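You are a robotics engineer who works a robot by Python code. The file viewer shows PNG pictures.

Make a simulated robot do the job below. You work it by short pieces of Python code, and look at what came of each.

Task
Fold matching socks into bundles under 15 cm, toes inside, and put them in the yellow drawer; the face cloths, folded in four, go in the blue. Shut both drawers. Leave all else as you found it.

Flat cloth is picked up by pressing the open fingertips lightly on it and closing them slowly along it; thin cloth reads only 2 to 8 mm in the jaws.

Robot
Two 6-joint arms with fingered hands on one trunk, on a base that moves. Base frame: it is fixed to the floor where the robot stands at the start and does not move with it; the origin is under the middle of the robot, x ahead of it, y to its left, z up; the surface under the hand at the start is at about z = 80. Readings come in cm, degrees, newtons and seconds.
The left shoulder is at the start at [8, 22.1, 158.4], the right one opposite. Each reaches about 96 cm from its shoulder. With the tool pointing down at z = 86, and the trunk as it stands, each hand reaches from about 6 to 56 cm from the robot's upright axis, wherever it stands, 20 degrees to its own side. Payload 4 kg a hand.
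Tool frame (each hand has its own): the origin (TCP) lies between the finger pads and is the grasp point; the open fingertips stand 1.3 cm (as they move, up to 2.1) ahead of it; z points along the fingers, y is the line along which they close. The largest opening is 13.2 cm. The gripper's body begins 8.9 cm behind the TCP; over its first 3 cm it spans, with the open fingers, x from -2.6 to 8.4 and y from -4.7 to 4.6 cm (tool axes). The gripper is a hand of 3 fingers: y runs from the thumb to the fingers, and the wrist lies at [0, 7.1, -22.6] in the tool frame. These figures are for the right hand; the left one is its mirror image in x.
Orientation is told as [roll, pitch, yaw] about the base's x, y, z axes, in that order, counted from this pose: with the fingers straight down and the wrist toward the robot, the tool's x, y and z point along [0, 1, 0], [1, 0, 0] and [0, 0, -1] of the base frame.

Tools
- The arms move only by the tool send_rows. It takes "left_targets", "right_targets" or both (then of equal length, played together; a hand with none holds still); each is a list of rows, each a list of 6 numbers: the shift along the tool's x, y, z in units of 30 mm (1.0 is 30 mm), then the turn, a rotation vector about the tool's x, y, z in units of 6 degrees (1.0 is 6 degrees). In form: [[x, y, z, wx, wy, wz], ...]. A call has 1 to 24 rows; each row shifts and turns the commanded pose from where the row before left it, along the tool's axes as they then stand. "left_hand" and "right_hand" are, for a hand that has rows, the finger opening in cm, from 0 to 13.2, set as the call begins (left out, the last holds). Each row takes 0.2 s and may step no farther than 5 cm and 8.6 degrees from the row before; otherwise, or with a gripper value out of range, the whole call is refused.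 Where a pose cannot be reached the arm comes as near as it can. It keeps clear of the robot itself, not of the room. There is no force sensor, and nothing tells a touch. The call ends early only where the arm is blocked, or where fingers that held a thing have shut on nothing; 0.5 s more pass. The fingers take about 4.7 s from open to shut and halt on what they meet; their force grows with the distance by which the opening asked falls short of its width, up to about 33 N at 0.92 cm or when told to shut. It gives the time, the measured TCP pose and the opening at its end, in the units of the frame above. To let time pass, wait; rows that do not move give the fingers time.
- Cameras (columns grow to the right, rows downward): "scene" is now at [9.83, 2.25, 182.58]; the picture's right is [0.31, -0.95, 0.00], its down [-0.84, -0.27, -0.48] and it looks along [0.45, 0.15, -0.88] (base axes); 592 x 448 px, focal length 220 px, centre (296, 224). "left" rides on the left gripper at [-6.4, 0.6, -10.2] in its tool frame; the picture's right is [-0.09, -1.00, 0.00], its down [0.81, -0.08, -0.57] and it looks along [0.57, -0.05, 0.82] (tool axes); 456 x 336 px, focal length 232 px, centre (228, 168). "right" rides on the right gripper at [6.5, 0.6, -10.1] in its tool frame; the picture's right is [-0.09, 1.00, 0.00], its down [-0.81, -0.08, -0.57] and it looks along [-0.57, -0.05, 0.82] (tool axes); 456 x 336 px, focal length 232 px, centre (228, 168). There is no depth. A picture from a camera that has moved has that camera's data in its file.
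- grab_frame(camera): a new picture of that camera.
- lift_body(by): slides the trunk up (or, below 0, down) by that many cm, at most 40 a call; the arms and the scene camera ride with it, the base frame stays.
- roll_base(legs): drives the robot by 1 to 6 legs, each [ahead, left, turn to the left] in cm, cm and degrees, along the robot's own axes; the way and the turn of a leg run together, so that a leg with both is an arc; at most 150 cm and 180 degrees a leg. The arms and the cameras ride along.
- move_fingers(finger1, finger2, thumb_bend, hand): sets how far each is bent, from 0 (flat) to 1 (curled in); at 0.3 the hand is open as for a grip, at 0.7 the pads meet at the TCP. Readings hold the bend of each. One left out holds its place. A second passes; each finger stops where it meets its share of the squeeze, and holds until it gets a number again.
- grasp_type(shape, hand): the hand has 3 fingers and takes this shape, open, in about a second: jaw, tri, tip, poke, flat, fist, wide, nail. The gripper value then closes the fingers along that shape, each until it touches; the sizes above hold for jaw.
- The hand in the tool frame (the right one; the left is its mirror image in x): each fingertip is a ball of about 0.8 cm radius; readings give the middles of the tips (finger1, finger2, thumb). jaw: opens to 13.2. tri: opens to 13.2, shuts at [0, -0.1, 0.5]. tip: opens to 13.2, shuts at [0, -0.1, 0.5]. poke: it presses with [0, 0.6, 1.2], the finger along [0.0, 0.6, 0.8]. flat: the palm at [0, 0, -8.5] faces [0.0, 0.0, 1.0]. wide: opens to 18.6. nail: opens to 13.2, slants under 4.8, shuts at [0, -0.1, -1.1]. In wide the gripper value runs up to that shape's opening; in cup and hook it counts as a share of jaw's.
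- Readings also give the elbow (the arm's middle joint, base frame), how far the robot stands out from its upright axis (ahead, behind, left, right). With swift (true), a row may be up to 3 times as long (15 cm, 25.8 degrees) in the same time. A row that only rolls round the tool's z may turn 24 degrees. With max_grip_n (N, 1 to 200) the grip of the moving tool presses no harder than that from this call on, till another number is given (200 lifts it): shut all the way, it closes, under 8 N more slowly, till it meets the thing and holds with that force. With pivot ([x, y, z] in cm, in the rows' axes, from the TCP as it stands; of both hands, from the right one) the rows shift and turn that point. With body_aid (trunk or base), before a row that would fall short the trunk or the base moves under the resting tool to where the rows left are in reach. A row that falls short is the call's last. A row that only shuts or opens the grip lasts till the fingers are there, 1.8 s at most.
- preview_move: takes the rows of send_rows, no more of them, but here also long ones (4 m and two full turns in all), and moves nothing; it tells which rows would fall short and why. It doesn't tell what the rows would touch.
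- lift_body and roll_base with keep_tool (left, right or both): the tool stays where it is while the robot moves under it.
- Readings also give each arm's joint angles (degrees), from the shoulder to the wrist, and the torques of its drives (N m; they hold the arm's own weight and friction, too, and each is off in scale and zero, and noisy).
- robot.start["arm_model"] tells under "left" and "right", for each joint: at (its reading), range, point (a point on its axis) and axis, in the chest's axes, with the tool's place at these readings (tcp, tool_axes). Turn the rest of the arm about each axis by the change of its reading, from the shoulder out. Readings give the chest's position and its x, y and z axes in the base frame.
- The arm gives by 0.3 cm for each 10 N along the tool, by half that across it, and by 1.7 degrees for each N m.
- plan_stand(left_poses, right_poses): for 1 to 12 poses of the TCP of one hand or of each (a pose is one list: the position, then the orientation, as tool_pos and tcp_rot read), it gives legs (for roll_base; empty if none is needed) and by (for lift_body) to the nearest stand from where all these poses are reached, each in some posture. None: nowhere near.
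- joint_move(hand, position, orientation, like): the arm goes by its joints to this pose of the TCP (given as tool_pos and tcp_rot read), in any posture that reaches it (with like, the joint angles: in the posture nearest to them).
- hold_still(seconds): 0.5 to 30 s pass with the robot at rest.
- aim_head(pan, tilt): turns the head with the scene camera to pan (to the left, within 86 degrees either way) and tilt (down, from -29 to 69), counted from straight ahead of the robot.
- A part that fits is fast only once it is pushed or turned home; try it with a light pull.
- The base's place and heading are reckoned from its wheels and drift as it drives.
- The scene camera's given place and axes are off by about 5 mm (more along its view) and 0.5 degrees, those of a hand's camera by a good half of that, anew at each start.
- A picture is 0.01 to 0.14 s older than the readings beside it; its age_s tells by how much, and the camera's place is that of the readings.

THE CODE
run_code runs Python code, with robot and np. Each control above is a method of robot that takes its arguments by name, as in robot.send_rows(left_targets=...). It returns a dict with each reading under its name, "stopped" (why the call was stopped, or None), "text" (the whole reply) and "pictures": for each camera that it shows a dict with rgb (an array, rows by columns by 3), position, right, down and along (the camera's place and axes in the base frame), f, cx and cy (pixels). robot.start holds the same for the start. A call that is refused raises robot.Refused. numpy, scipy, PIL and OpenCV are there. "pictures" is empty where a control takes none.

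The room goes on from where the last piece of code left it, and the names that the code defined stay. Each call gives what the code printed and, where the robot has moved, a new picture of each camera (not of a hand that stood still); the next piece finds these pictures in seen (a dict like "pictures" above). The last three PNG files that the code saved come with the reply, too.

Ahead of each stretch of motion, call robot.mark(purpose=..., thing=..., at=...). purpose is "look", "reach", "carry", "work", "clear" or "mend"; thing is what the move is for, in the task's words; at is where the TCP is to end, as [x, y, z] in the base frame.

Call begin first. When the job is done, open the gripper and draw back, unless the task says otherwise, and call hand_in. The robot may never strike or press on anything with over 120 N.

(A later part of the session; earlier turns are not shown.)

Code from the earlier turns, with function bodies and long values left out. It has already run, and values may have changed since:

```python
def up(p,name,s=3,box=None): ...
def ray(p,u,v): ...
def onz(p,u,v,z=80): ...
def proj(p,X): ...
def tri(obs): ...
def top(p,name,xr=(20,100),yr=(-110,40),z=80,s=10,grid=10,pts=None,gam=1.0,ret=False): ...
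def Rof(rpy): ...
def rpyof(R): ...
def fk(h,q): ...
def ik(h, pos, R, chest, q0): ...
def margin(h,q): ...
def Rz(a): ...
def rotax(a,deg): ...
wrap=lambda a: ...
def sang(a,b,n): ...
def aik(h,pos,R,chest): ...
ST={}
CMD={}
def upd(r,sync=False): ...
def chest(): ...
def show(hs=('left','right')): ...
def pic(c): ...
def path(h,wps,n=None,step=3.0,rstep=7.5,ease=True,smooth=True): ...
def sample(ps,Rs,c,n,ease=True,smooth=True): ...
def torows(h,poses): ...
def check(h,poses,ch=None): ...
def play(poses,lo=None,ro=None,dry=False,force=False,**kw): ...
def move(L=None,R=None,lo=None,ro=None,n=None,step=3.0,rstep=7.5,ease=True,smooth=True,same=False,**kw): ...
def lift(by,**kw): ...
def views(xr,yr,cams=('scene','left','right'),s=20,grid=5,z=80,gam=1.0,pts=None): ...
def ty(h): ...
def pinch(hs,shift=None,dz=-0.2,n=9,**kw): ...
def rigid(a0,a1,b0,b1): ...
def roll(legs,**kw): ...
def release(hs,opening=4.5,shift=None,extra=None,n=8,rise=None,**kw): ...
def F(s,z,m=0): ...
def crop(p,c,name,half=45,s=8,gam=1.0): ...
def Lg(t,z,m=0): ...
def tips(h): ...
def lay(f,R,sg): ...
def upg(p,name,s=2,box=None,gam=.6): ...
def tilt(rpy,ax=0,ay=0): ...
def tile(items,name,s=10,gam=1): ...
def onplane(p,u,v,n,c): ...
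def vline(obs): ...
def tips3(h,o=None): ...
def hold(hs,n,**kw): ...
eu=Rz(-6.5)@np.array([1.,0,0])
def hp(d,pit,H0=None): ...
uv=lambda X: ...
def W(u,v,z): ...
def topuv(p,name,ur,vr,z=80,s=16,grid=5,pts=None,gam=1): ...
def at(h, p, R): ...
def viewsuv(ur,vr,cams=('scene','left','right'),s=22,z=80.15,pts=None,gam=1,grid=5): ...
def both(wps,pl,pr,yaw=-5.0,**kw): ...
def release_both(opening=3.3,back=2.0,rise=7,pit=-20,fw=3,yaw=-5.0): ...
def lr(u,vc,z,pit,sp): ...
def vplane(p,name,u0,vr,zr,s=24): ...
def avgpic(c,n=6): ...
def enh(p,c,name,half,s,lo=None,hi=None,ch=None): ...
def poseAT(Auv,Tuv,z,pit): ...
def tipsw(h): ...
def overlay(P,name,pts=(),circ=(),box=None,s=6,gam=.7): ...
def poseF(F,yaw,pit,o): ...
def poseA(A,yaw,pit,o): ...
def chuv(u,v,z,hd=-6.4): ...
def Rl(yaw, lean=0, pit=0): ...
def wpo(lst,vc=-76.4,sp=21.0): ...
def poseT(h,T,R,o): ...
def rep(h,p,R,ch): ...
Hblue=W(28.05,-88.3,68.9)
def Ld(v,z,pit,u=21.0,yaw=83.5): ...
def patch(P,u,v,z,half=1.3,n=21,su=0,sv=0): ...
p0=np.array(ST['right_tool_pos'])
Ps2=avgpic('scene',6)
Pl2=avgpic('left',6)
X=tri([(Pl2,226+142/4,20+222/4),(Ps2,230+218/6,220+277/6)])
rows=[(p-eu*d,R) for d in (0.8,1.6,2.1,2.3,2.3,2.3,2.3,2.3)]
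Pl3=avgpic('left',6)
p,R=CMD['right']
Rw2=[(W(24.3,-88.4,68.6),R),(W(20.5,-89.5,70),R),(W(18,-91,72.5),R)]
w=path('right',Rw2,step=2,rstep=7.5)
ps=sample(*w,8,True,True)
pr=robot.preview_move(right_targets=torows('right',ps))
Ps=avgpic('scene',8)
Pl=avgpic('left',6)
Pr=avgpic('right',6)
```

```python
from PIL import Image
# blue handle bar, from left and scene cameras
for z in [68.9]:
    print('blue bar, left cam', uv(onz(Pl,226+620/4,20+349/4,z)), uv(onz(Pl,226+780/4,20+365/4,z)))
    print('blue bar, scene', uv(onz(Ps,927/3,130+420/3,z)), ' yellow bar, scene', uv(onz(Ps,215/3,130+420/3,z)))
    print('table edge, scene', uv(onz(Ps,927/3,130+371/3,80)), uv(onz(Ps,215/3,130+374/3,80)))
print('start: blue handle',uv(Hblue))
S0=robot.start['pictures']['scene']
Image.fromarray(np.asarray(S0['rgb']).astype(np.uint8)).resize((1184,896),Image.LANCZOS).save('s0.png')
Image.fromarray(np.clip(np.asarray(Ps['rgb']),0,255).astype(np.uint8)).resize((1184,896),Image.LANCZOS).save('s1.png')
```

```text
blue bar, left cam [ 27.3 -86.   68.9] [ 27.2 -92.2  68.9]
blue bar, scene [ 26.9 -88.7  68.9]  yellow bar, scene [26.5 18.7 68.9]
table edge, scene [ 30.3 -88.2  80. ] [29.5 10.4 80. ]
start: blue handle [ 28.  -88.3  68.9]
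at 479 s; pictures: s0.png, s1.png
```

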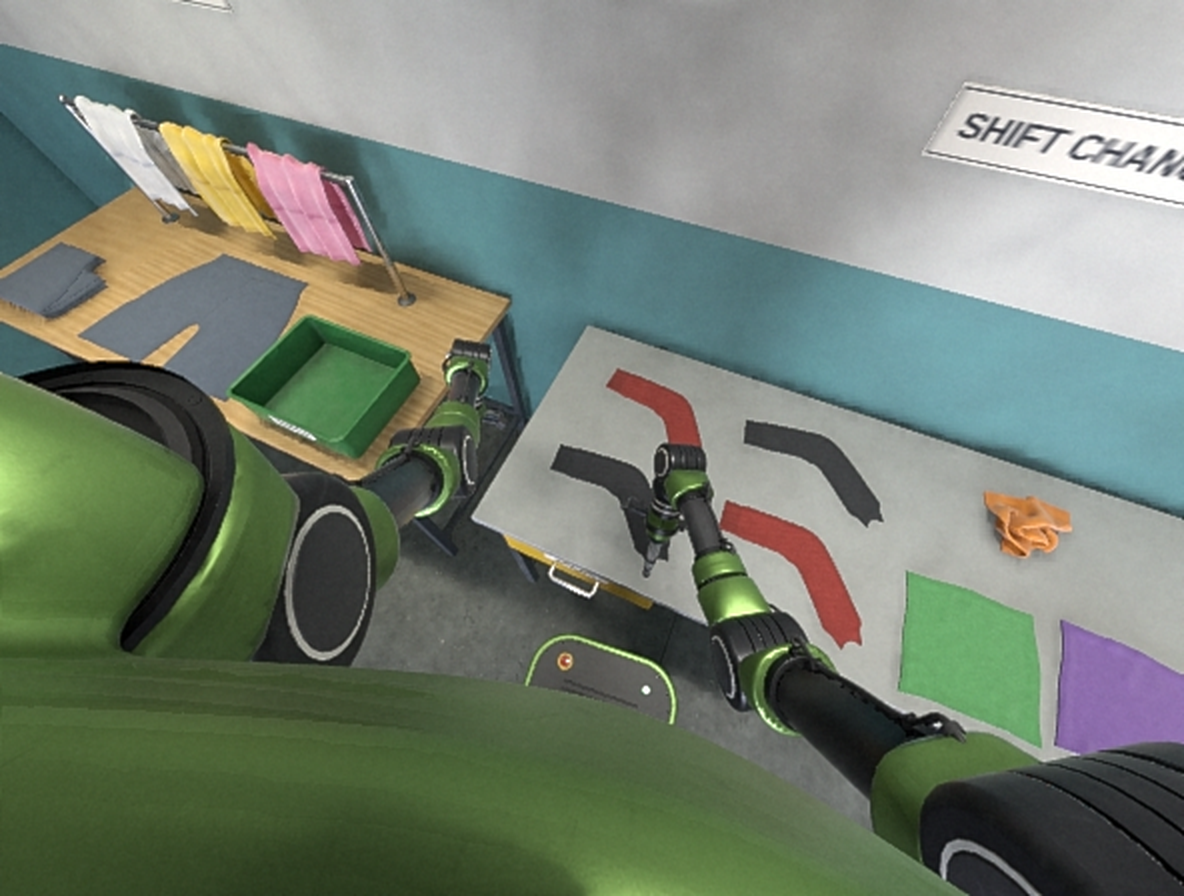

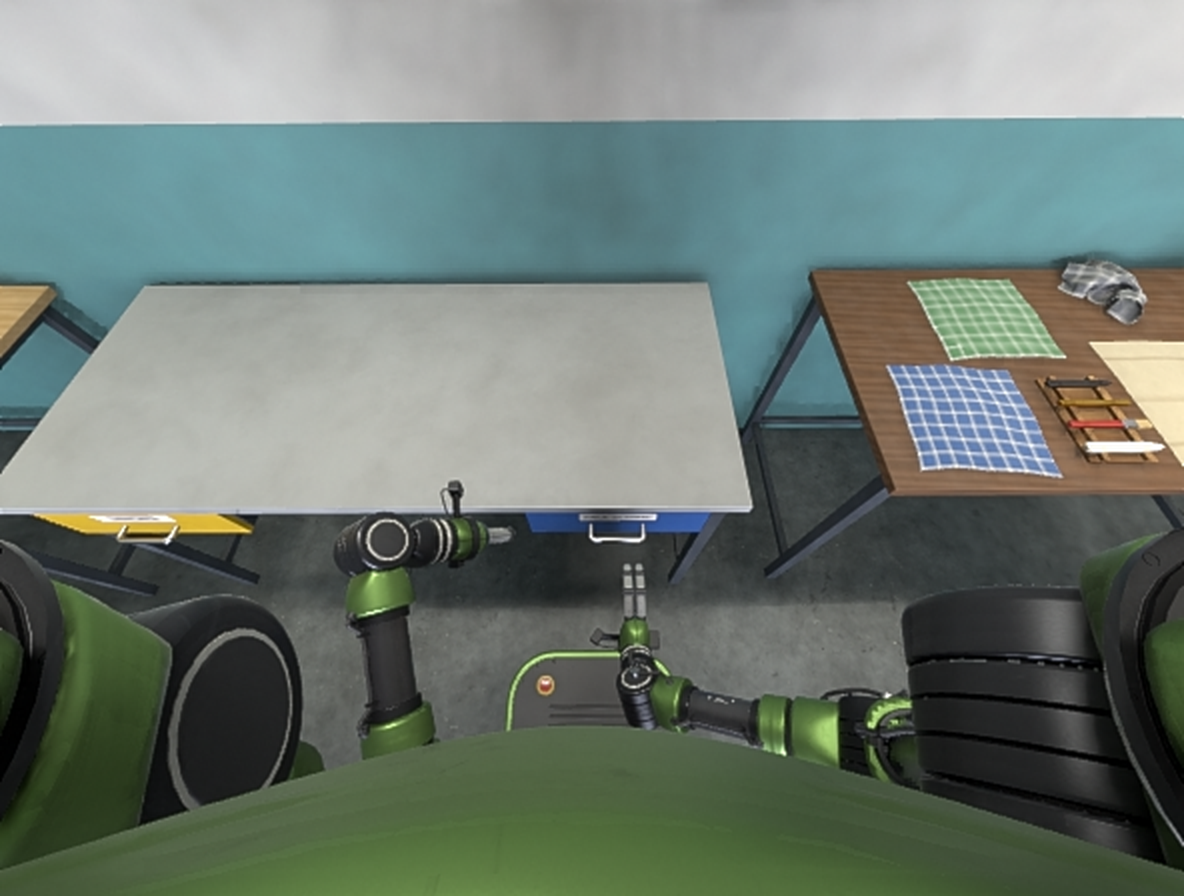

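```python
img=np.asarray(Pl['rgb']).astype(float)
for c in (300,380,420):
    col=img[30:125,c]
    print(c,[(30+i,tuple(int(x) for x in col[i])) for i in range(0,45,2)][3:20])
topuv(Pl,'t.png',(20,40),(-100,-66),z=80,s=26,grid=1)
topuv(Pl,'t2.png',(20,40),(-100,-66),z=68.9,s=26,grid=1)
```

```text
300 [(36, (204, 211, 207)), (38, (204, 211, 207)), (40, (204, 211, 206)), (42, (201, 207, 204)), (44, (200, 206, 204)), (46, (216, 223, 228)), (48, (171, 179, 190)), (50, (151, 160, 173)), (52, (151, 160, 173)), (54, (150, 159, 175)), (56, (109, 128, 167)), (58, (54, 88, 155)), (60, (54, 90, 160)), (62, (53, 90, 158)), (64, (53, 90, 157)), (66, (52, 88, 156)), (68, (53, 88, 155))]
380 [(36, (210, 217, 212)), (38, (210, 217, 213)), (40, (209, 216, 212)), (42, (209, 216, 211)), (44, (208, 215, 211)), (46, (209, 216, 212)), (48, (208, 214, 210)), (50, (205, 212, 208)), (52, (203, 210, 207)), (54, (217, 224, 227)), (56, (181, 187, 195)), (58, (129, 136, 145)), (60, (132, 139, 148)), (62, (131, 138, 149)), (64, (112, 123, 146)), (66, (86, 97, 122)), (68, (165, 170, 176))]
420 [(36, (209, 217, 211)), (38, (208, 215, 210)), (40, (208, 216, 211)), (42, (210, 216, 211)), (44, (209, 216, 211)), (46, (208, 215, 211)), (48, (208, 215, 210)), (50, (208, 215, 210)), (52, (207, 213, 209)), (54, (205, 211, 206)), (56, (204, 210, 206)), (58, (203, 210, 211)), (60, (148, 154, 158)), (62, (83, 87, 91)), (64, (83, 87, 90)), (66, (82, 86, 90)), (68, (68, 74, 83))]
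at 479 s; pictures: t.png, t2.png
```

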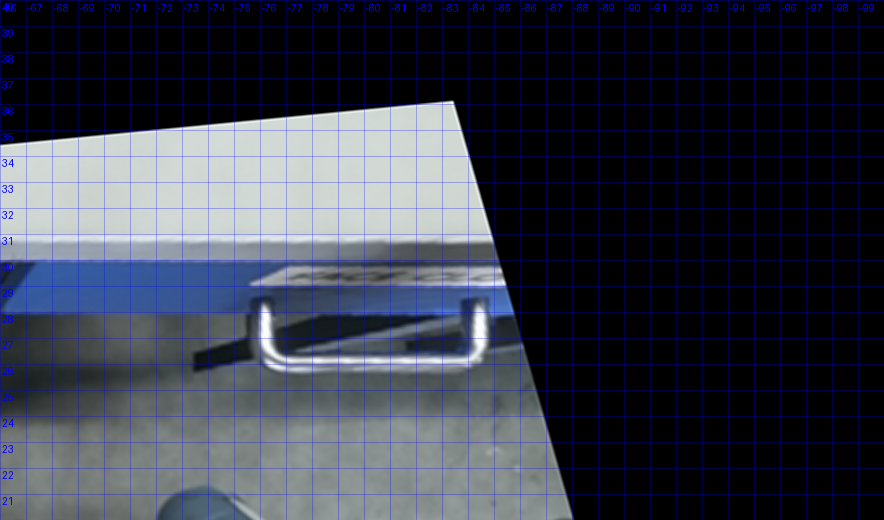

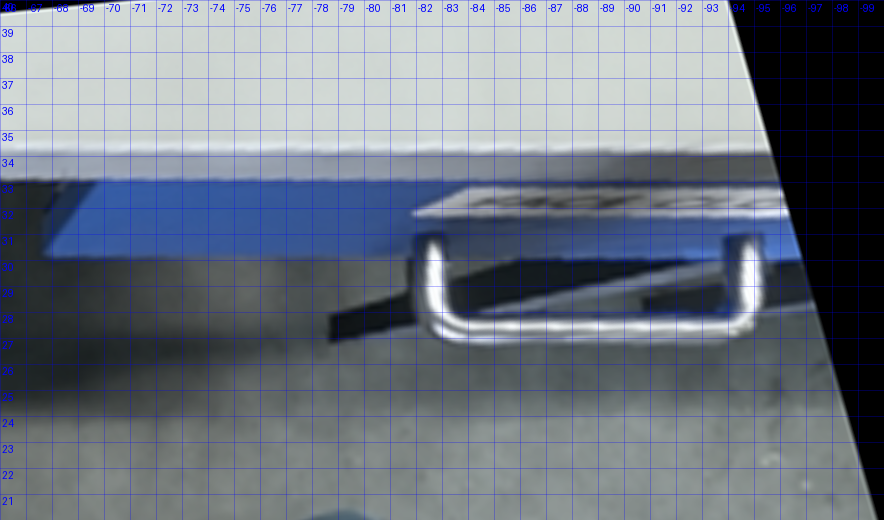

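Request:
hand_in()

```text
Handed in.
```

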